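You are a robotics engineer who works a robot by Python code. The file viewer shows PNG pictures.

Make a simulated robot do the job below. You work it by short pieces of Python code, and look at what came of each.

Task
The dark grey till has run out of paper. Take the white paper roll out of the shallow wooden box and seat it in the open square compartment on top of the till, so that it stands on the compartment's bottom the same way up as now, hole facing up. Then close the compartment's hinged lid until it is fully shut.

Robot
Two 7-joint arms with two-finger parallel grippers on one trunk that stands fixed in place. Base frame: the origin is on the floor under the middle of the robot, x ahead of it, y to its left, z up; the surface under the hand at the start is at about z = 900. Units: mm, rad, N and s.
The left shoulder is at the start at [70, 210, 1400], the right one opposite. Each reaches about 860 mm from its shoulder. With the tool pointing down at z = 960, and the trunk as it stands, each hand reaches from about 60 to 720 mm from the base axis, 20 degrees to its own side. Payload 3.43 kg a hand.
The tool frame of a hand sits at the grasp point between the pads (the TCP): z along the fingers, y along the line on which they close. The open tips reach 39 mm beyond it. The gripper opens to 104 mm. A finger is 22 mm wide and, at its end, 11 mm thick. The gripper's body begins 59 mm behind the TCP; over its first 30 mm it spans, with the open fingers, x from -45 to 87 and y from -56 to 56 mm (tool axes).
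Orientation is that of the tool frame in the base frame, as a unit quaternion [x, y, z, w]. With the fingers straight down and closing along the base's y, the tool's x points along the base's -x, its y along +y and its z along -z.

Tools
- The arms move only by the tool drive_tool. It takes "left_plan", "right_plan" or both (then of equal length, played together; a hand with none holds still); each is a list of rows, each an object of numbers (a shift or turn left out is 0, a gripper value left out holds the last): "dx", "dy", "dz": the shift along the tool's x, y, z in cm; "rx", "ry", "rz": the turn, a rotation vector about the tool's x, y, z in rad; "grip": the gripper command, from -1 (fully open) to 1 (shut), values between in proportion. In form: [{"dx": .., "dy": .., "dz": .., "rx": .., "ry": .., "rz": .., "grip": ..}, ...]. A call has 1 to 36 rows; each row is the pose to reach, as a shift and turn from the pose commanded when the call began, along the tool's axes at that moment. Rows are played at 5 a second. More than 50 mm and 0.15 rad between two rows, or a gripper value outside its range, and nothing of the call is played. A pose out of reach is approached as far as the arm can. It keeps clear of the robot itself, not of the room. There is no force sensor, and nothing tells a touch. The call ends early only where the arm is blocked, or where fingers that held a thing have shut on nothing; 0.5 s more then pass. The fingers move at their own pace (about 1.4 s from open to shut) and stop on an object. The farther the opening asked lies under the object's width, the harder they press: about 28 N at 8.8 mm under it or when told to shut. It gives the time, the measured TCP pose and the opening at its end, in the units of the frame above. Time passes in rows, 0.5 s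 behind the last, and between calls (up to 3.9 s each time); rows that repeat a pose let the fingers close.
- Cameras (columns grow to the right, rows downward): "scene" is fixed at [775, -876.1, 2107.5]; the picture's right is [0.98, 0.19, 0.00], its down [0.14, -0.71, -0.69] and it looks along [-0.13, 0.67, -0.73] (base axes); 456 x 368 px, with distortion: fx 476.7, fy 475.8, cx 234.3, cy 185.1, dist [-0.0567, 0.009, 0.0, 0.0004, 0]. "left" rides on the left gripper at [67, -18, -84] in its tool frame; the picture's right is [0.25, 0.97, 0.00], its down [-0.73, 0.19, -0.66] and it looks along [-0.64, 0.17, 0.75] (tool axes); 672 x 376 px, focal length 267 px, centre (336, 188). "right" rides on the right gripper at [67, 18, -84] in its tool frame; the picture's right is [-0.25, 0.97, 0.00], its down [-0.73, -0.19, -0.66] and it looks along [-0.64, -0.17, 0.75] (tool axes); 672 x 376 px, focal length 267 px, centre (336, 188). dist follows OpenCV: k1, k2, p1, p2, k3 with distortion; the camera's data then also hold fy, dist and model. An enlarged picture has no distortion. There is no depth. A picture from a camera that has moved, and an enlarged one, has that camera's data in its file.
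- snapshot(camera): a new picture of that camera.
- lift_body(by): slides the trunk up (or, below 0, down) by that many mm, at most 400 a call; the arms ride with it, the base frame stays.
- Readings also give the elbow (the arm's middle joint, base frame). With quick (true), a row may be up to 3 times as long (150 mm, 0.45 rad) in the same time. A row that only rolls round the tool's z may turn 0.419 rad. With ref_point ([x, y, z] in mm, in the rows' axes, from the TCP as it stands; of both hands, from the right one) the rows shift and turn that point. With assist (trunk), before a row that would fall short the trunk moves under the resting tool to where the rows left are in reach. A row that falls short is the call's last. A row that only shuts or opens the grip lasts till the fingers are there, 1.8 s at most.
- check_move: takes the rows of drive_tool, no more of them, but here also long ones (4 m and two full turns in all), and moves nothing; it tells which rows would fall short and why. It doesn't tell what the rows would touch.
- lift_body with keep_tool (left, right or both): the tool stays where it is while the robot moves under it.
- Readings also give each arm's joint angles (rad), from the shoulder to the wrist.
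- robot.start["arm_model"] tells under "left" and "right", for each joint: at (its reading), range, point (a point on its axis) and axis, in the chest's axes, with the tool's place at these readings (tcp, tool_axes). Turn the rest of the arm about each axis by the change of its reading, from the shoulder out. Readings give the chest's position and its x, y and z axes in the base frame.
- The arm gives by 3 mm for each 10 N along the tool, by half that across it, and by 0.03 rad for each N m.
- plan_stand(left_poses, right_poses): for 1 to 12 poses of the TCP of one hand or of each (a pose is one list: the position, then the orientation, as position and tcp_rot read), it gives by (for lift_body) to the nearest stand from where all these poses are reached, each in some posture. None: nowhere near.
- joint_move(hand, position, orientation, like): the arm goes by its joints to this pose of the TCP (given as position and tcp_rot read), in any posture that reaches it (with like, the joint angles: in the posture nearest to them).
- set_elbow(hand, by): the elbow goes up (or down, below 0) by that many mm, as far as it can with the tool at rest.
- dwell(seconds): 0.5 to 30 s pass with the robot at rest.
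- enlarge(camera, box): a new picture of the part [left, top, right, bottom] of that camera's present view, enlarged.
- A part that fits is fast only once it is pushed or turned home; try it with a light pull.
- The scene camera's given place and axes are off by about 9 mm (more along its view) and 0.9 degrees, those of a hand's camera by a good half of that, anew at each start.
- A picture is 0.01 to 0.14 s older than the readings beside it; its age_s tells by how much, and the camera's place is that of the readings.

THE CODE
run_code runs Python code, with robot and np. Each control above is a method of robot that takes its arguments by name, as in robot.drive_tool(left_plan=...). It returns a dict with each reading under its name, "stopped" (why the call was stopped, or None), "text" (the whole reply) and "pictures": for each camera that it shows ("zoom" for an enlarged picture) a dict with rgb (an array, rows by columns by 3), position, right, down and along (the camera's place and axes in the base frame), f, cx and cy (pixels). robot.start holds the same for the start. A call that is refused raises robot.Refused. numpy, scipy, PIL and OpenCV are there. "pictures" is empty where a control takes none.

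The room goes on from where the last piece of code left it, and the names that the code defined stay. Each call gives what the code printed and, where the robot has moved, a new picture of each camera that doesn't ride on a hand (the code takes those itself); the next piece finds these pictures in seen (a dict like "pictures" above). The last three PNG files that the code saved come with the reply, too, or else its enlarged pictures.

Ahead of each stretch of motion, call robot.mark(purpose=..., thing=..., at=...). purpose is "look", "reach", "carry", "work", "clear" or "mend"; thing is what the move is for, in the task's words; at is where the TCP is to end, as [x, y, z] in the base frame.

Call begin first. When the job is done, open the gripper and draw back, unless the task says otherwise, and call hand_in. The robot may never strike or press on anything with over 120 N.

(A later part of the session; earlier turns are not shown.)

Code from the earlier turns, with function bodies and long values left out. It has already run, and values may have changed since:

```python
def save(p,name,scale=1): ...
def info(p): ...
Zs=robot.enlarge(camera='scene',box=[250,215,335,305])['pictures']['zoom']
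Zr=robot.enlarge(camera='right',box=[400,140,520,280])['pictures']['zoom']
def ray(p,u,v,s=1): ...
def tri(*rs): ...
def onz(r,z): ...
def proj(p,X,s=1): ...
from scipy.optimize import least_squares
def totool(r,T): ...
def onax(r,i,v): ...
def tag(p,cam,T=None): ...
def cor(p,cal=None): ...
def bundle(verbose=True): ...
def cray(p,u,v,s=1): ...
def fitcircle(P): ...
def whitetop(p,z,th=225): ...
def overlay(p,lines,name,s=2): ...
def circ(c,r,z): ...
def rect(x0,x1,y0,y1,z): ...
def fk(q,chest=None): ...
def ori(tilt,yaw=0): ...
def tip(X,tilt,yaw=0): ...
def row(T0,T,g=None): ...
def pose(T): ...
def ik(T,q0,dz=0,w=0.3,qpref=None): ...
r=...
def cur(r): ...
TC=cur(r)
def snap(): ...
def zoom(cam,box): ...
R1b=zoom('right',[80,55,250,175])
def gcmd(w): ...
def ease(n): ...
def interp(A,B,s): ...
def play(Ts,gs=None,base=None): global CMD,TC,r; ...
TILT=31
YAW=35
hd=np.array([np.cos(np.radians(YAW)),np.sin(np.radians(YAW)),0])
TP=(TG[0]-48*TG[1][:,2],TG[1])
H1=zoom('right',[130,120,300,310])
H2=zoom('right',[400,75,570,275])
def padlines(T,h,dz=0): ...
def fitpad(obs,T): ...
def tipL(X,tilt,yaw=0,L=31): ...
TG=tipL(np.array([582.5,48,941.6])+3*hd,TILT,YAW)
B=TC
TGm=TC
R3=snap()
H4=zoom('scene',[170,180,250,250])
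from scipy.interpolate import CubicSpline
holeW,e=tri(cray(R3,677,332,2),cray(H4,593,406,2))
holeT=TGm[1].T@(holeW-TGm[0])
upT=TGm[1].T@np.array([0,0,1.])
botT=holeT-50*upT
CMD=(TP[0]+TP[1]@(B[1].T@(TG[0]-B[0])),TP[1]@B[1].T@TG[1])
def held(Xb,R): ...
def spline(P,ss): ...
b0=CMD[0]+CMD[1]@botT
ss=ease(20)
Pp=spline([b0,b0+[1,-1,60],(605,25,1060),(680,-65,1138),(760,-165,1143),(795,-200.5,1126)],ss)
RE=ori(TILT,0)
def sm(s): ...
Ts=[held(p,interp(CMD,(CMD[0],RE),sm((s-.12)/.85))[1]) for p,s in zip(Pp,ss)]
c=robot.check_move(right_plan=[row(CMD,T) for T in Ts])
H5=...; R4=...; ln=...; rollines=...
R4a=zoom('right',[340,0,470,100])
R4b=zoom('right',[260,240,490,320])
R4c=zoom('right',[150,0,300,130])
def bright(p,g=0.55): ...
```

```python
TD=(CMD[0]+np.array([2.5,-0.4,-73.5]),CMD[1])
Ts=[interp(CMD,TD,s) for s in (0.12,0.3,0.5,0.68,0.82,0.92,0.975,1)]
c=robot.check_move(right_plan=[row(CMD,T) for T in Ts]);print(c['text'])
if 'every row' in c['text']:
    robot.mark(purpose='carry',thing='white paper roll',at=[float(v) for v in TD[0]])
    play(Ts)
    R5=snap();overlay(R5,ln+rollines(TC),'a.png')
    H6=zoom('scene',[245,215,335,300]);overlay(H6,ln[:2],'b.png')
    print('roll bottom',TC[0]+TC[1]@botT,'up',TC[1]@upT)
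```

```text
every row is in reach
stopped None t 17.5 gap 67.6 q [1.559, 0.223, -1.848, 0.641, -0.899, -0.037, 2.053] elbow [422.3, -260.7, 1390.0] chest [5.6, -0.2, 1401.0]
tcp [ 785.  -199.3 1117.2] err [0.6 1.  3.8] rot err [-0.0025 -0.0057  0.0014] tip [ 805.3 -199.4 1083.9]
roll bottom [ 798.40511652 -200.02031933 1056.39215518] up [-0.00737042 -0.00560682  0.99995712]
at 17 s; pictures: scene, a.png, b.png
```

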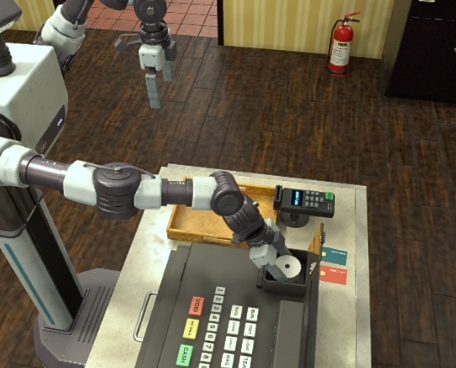

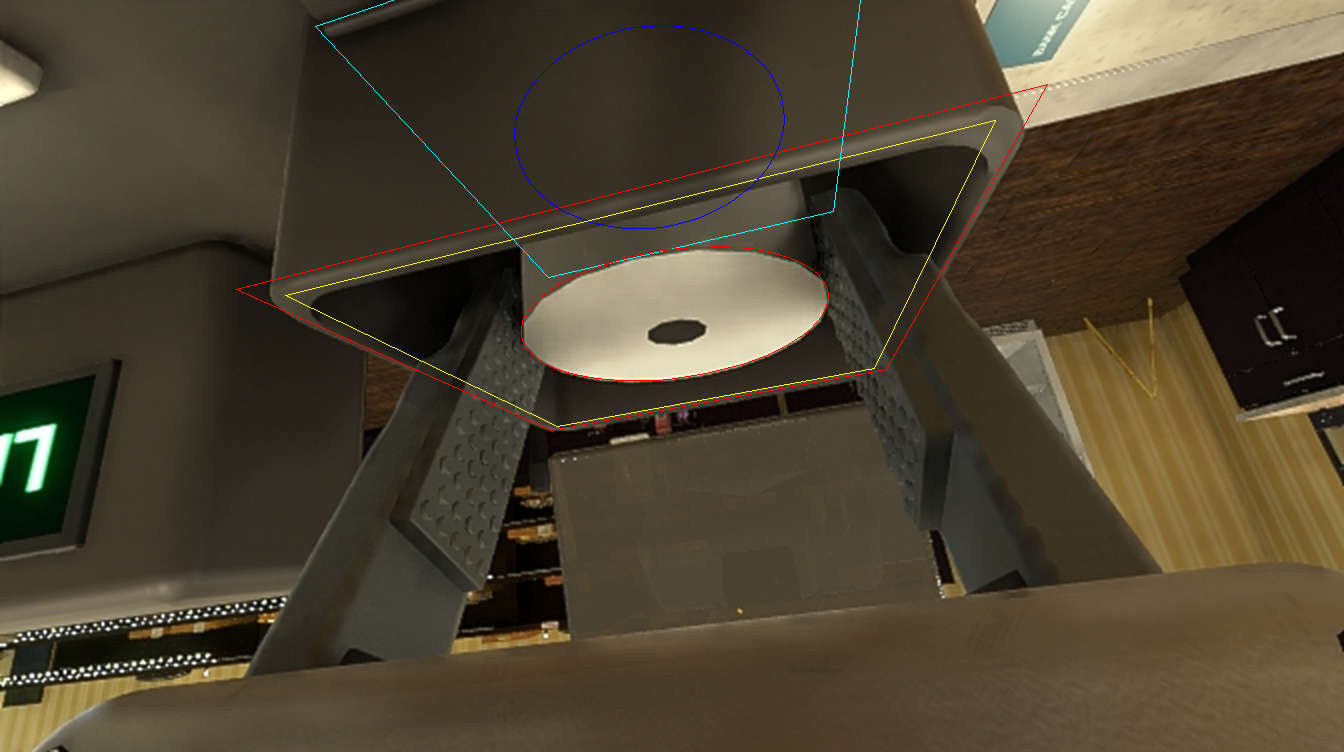

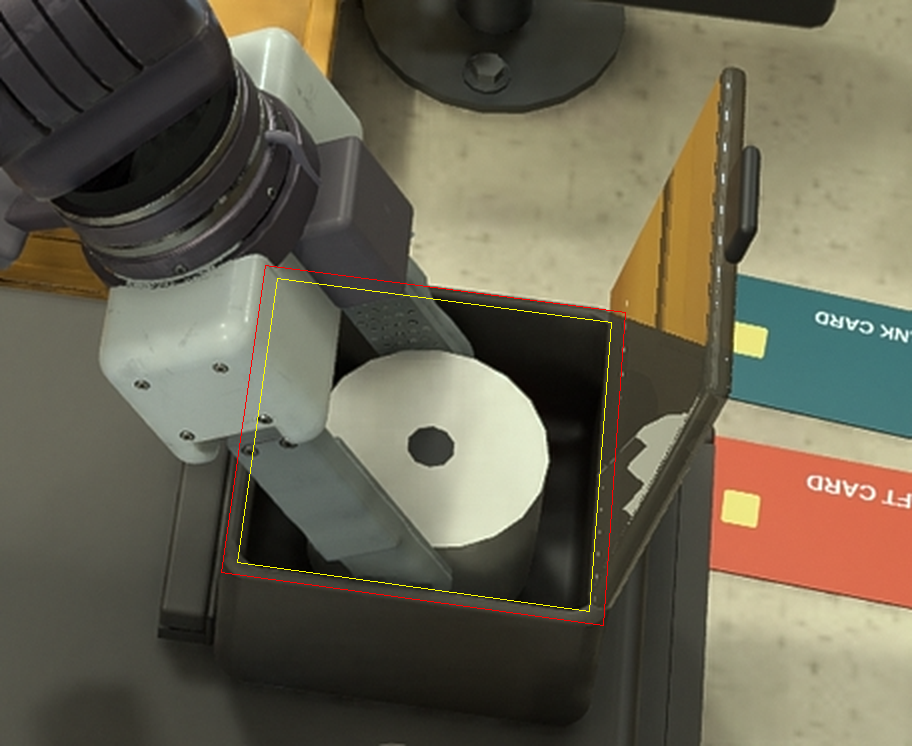

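```python
KT=np.array([11,0,32.])
def kp(x,z,t,y=-200.7):
    R=ori(t);return (np.array([x,y,z])-R@KT,R)
k0=CMD[0]+CMD[1]@KT;print(k0)
G=gcmd(73)
out=[CMD]+[kp(k0[0]-dx,k0[2]+dz,TILT,k0[1]-0.4) for dx,dz in((1,8),(3,22),(6,42))]
k1=out[-1][0]+out[-1][1]@KT
ss=ease(10)
Pk=spline([(k1[0],k1[2]),(797,1195),(828,1240),(865,1240),(888,1222)],ss)
over=[kp(p[0],p[1],TILT+(53-TILT)*sm(s/0.85)) for p,s in zip(Pk,ss)]
print(Pk.round(0))
c=robot.check_move(right_plan=[row(CMD,T) for T in out+over]);print(c['text'])
if 'every row' in c['text']:
    robot.mark(purpose='clear',thing='white paper roll',at=[float(v) for v in out[-1][0]])
    play(out,G)
    if r['right_finger_gap']>70.5 and not r['stopped']:
        robot.mark(purpose='reach',thing="compartment's hinged lid",at=[float(v) for v in over[-1][0]])
        play(over,G)
    print('K',TC[0]+TC[1]@KT)
    R6=snap();save(R6,'a.png',2)
    H7=zoom('scene',[245,195,345,300]);overlay(H7,ln[:2],'b.png')
```

```text
[ 791.49247655 -200.31102061 1080.28956113]
[[ 786. 1134.]
 [ 788. 1151.]
 [ 791. 1172.]
 [ 797. 1194.]
 [ 807. 1218.]
 [ 822. 1237.]
 [ 844. 1244.]
 [ 865. 1240.]
 [ 879. 1231.]
 [ 888. 1222.]]
every row is in reach
stopped None t 19.7 gap 72.8 q [1.642, 0.264, -1.866, 0.745, -0.956, -0.021, 2.115] elbow [422.6, -272.4, 1415.4] chest [7.2, -2.0, 1400.3]
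tcp [ 779.9 -200.6 1154.3] err [ 1.5  0.1 -1.1] rot err [0.0019 0.0026 0.0005] tip [ 799.9 -200.5 1120.8]
stopped None t 23.1 gap 72.8 q [1.663, 0.194, -1.841, 0.531, -0.656, -0.098, 1.983] elbow [421.1, -248.9, 1423.5] chest [7.0, -2.4, 1400.3]
tcp [ 869.  -202.  1249.5] err [-0.1 -1.3 -0.5] rot err [0.     0.0004 0.    ] tip [ 900.1 -202.  1226. ]
K [ 887.92479756 -202.         1221.449117  ]
at 23 s; pictures: scene, a.png, b.png
```

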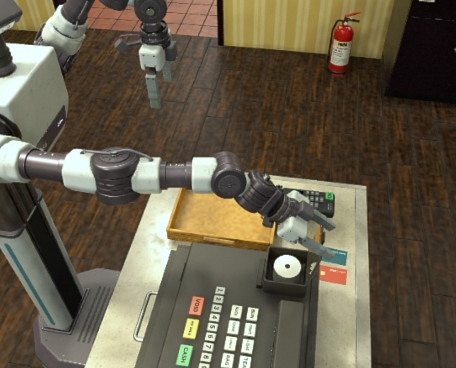

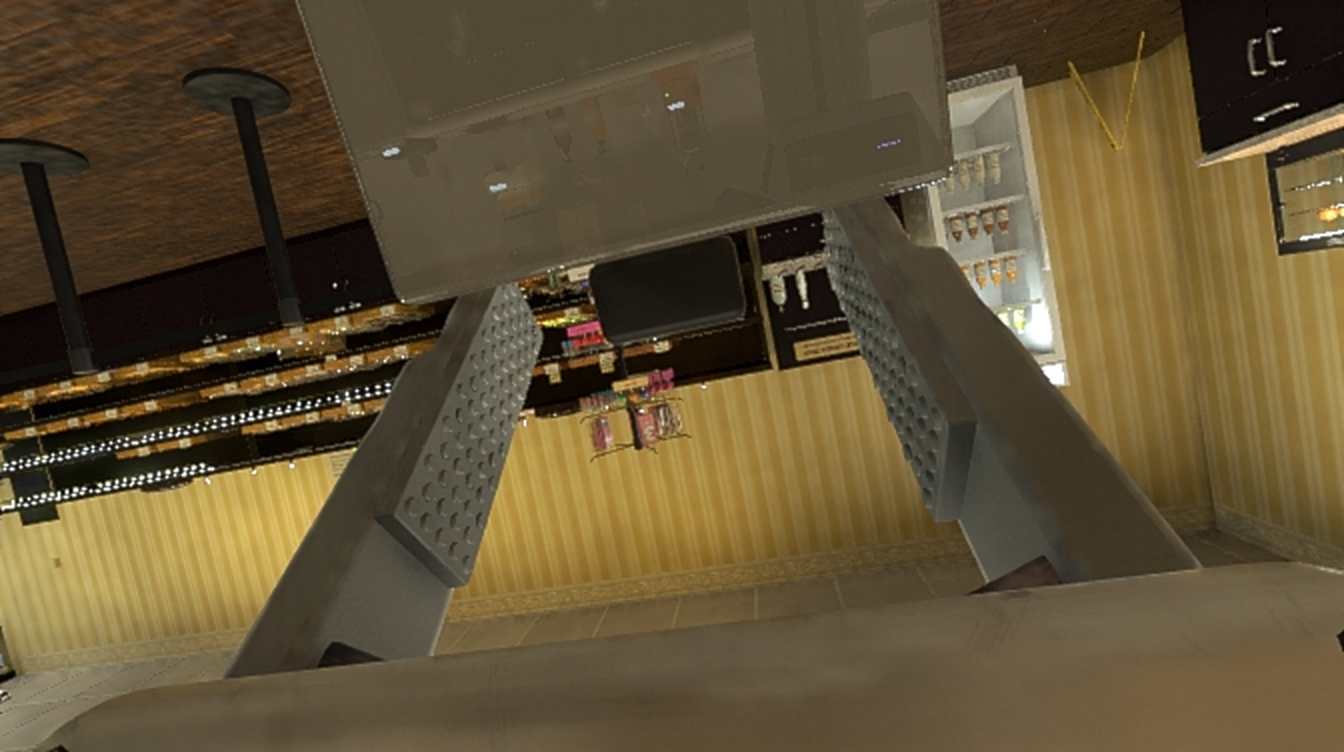

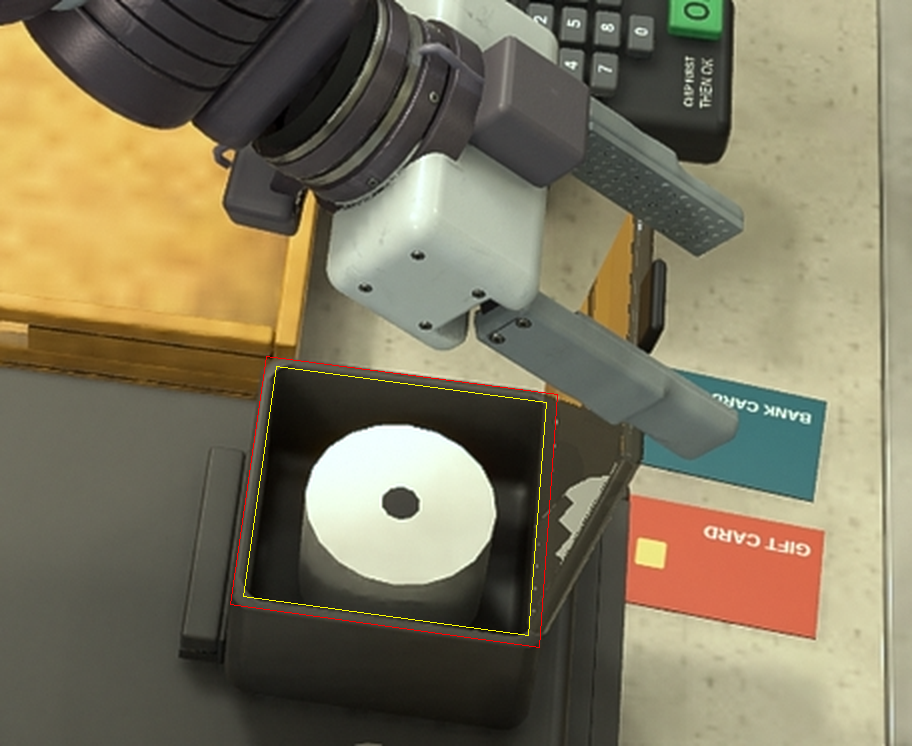

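```python
Hh=np.array([853.5,1115.5])
def lidpose(phi):
    t=53-(53-36)*(100-phi)/100
    f=np.radians(phi);tt=np.radians(t);u=np.array([-np.cos(f),np.sin(f)])
    K=Hh+111*u+16*(np.array([np.sin(tt),-np.cos(tt)]) if phi>90-t else -u)
    return kp(K[0],K[1],t)
Ts=[lidpose(p) for p in (100,96,90,83,75,66,57,48,39,30,22,15,9,4.5,1.5,-0.5,-2)]
print(np.array([T[0]+T[1]@KT for T in Ts]).round(0))
c=robot.check_move(right_plan=[row(CMD,T) for T in Ts]);print(c['text'])
if 'every row' in c['text']:
    robot.mark(purpose='work',thing="compartment's hinged lid",at=[float(v) for v in Ts[-1][0]])
    play(Ts)
    print('K',TC[0]+TC[1]@KT)
    R7=snap();save(R7,'a.png',2)
    H8=zoom('scene',[245,215,335,300]);save(H8,'b.png',2)
    R7a=zoom('right',[130,60,530,260]);save(bright(R7a,.7),'c.png',2)
```

```text
[[ 886. -201. 1215.]
 [ 878. -201. 1216.]
 [ 866. -201. 1216.]
 [ 852. -201. 1215.]
 [ 837. -201. 1212.]
 [ 820. -201. 1206.]
 [ 804. -201. 1197.]
 [ 790. -201. 1187.]
 [ 780. -201. 1175.]
 [ 771. -201. 1163.]
 [ 765. -201. 1151.]
 [ 762. -201. 1140.]
 [ 760. -201. 1130.]
 [ 759. -201. 1123.]
 [ 759. -201. 1118.]
 [ 759. -201. 1115.]
 [ 759. -201. 1112.]]
every row is in reach
stopped None t 26.8 gap 72.4 q [1.634, 0.436, -1.81, 1.147, -0.916, -0.281, 2.255] elbow [407.1, -332.1, 1414.1] chest [3.9, -0.1, 1400.2]
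tcp [ 747.4 -199.6 1152.2] err [-1.4  1.1  7.6] rot err [-0.0007 -0.0104 -0.0044] tip [ 770.5 -199.7 1120.8]
K [ 757.45291696 -199.66570085 1119.89002408]
at 27 s; pictures: scene, a.png, b.png, c.png
```

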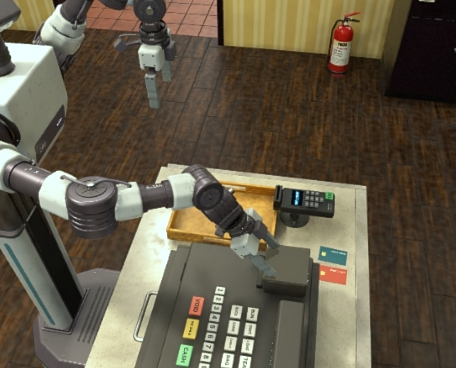

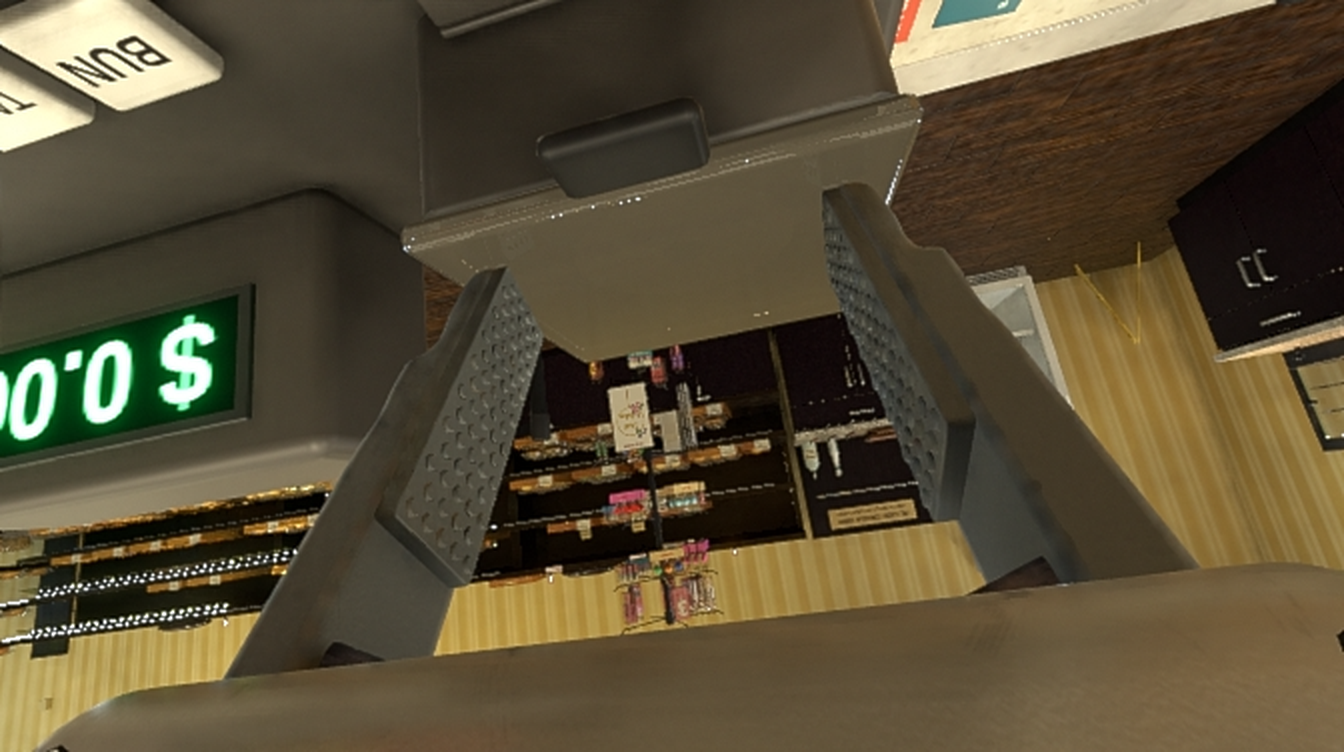

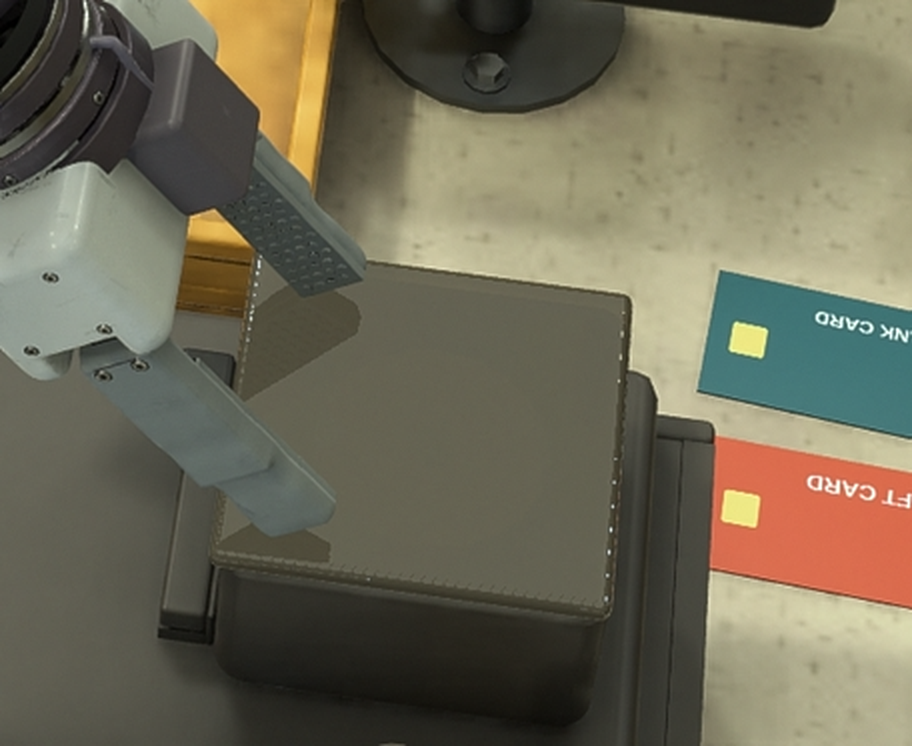

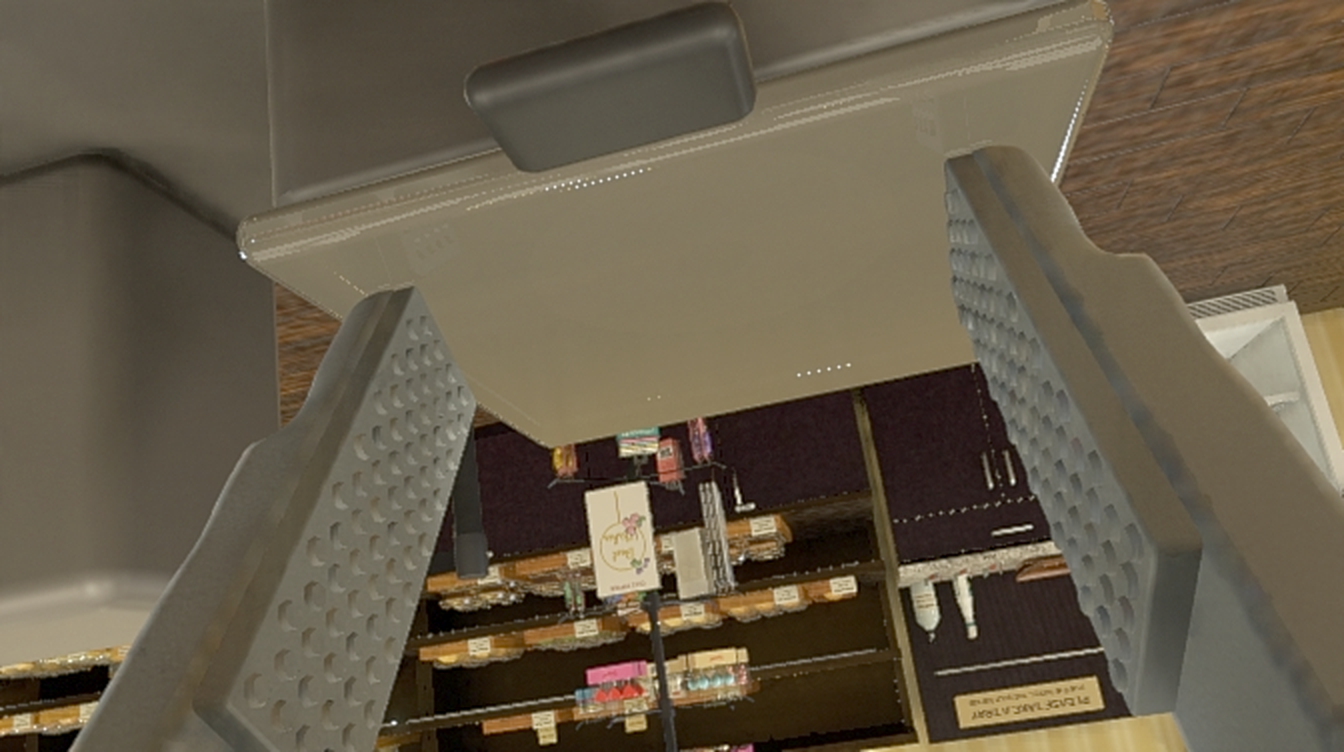

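```python
a=tri(cray(R7,404,248,2),cray(H8,213,555,2));b=tri(cray(R7,587,362,2),cray(H8,609,612,2));print(a,b)
if abs(a[0][2]-b[0][2])<2.5:
    TE=(CMD[0]+np.array([-115,0,115.]),CMD[1])
    Pe=spline([CMD[0],CMD[0]+[-18,0,40],TE[0]],ease(7))
    robot.mark(purpose='clear',thing="compartment's hinged lid",at=[float(v) for v in TE[0]])
    play([(p,CMD[1]) for p in Pe],[G,G]+[-1]*5)
    R8=snap();save(R8,'a.png',2)
    H9=zoom('scene',[245,215,335,300]);save(H9,'b.png',2)
    H10=zoom('scene',[150,160,380,330]);save(H10,'c.png',1)
```

```text
(array([ 741.8, -254. , 1117.6]), [0.2, 0.2]) (array([ 852.3, -254. , 1116.7]), [0.3, 0.3])
stopped None t 29.3 gap 103.4 q [1.881, 0.637, -1.714, 1.758, -1.288, -0.309, 2.663] elbow [359.1, -398.6, 1487.5] chest [6.8, -1.4, 1398.9]
tcp [ 635.  -201.9 1258.6] err [ 1.2 -1.2 -1. ] rot err [-0.0006  0.0023  0.0019] tip [ 657.7 -201.9 1226.9]
at 29 s; pictures: scene, a.png, b.png, c.png
```

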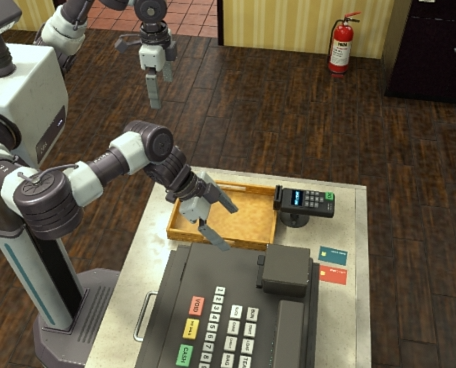

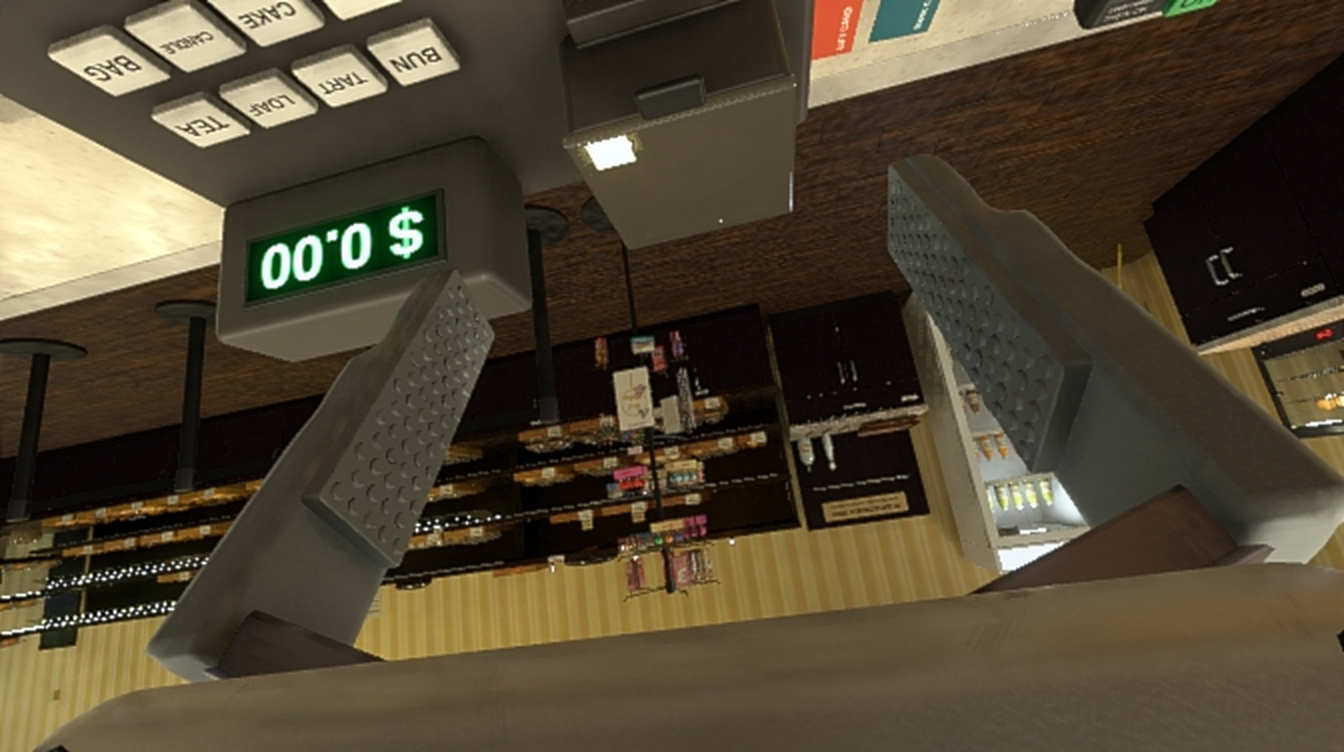

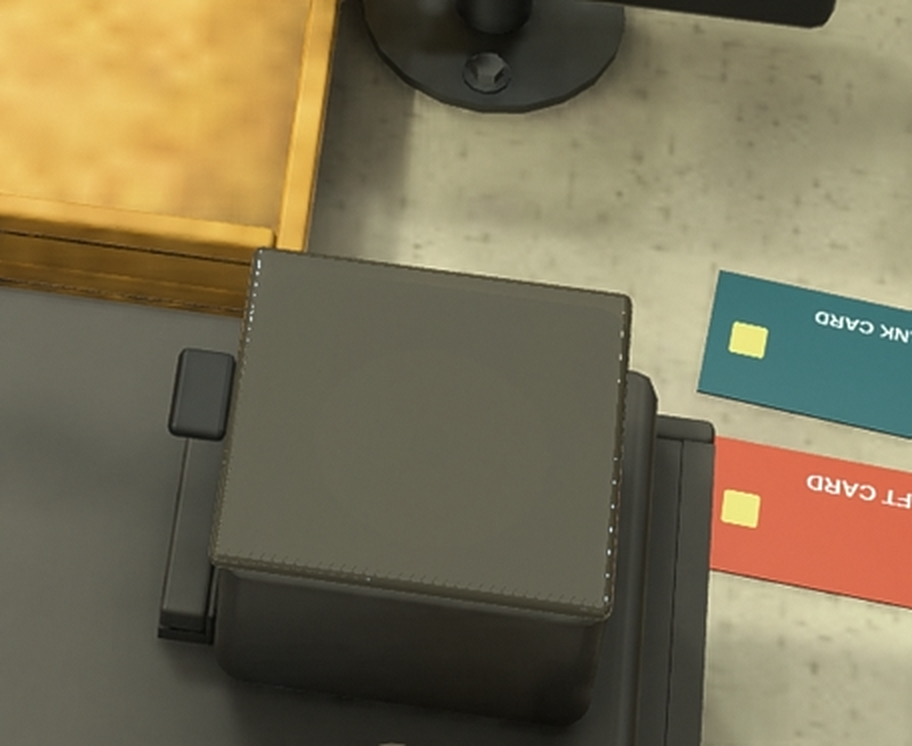

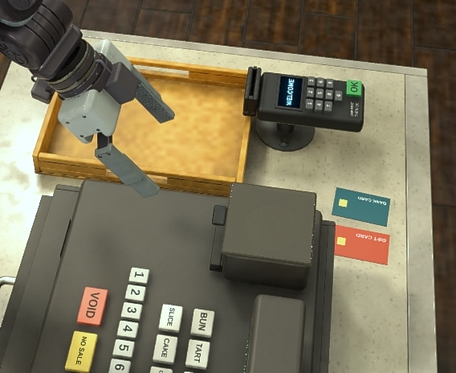

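Request:
hand_in()

```text
Handed in.
```

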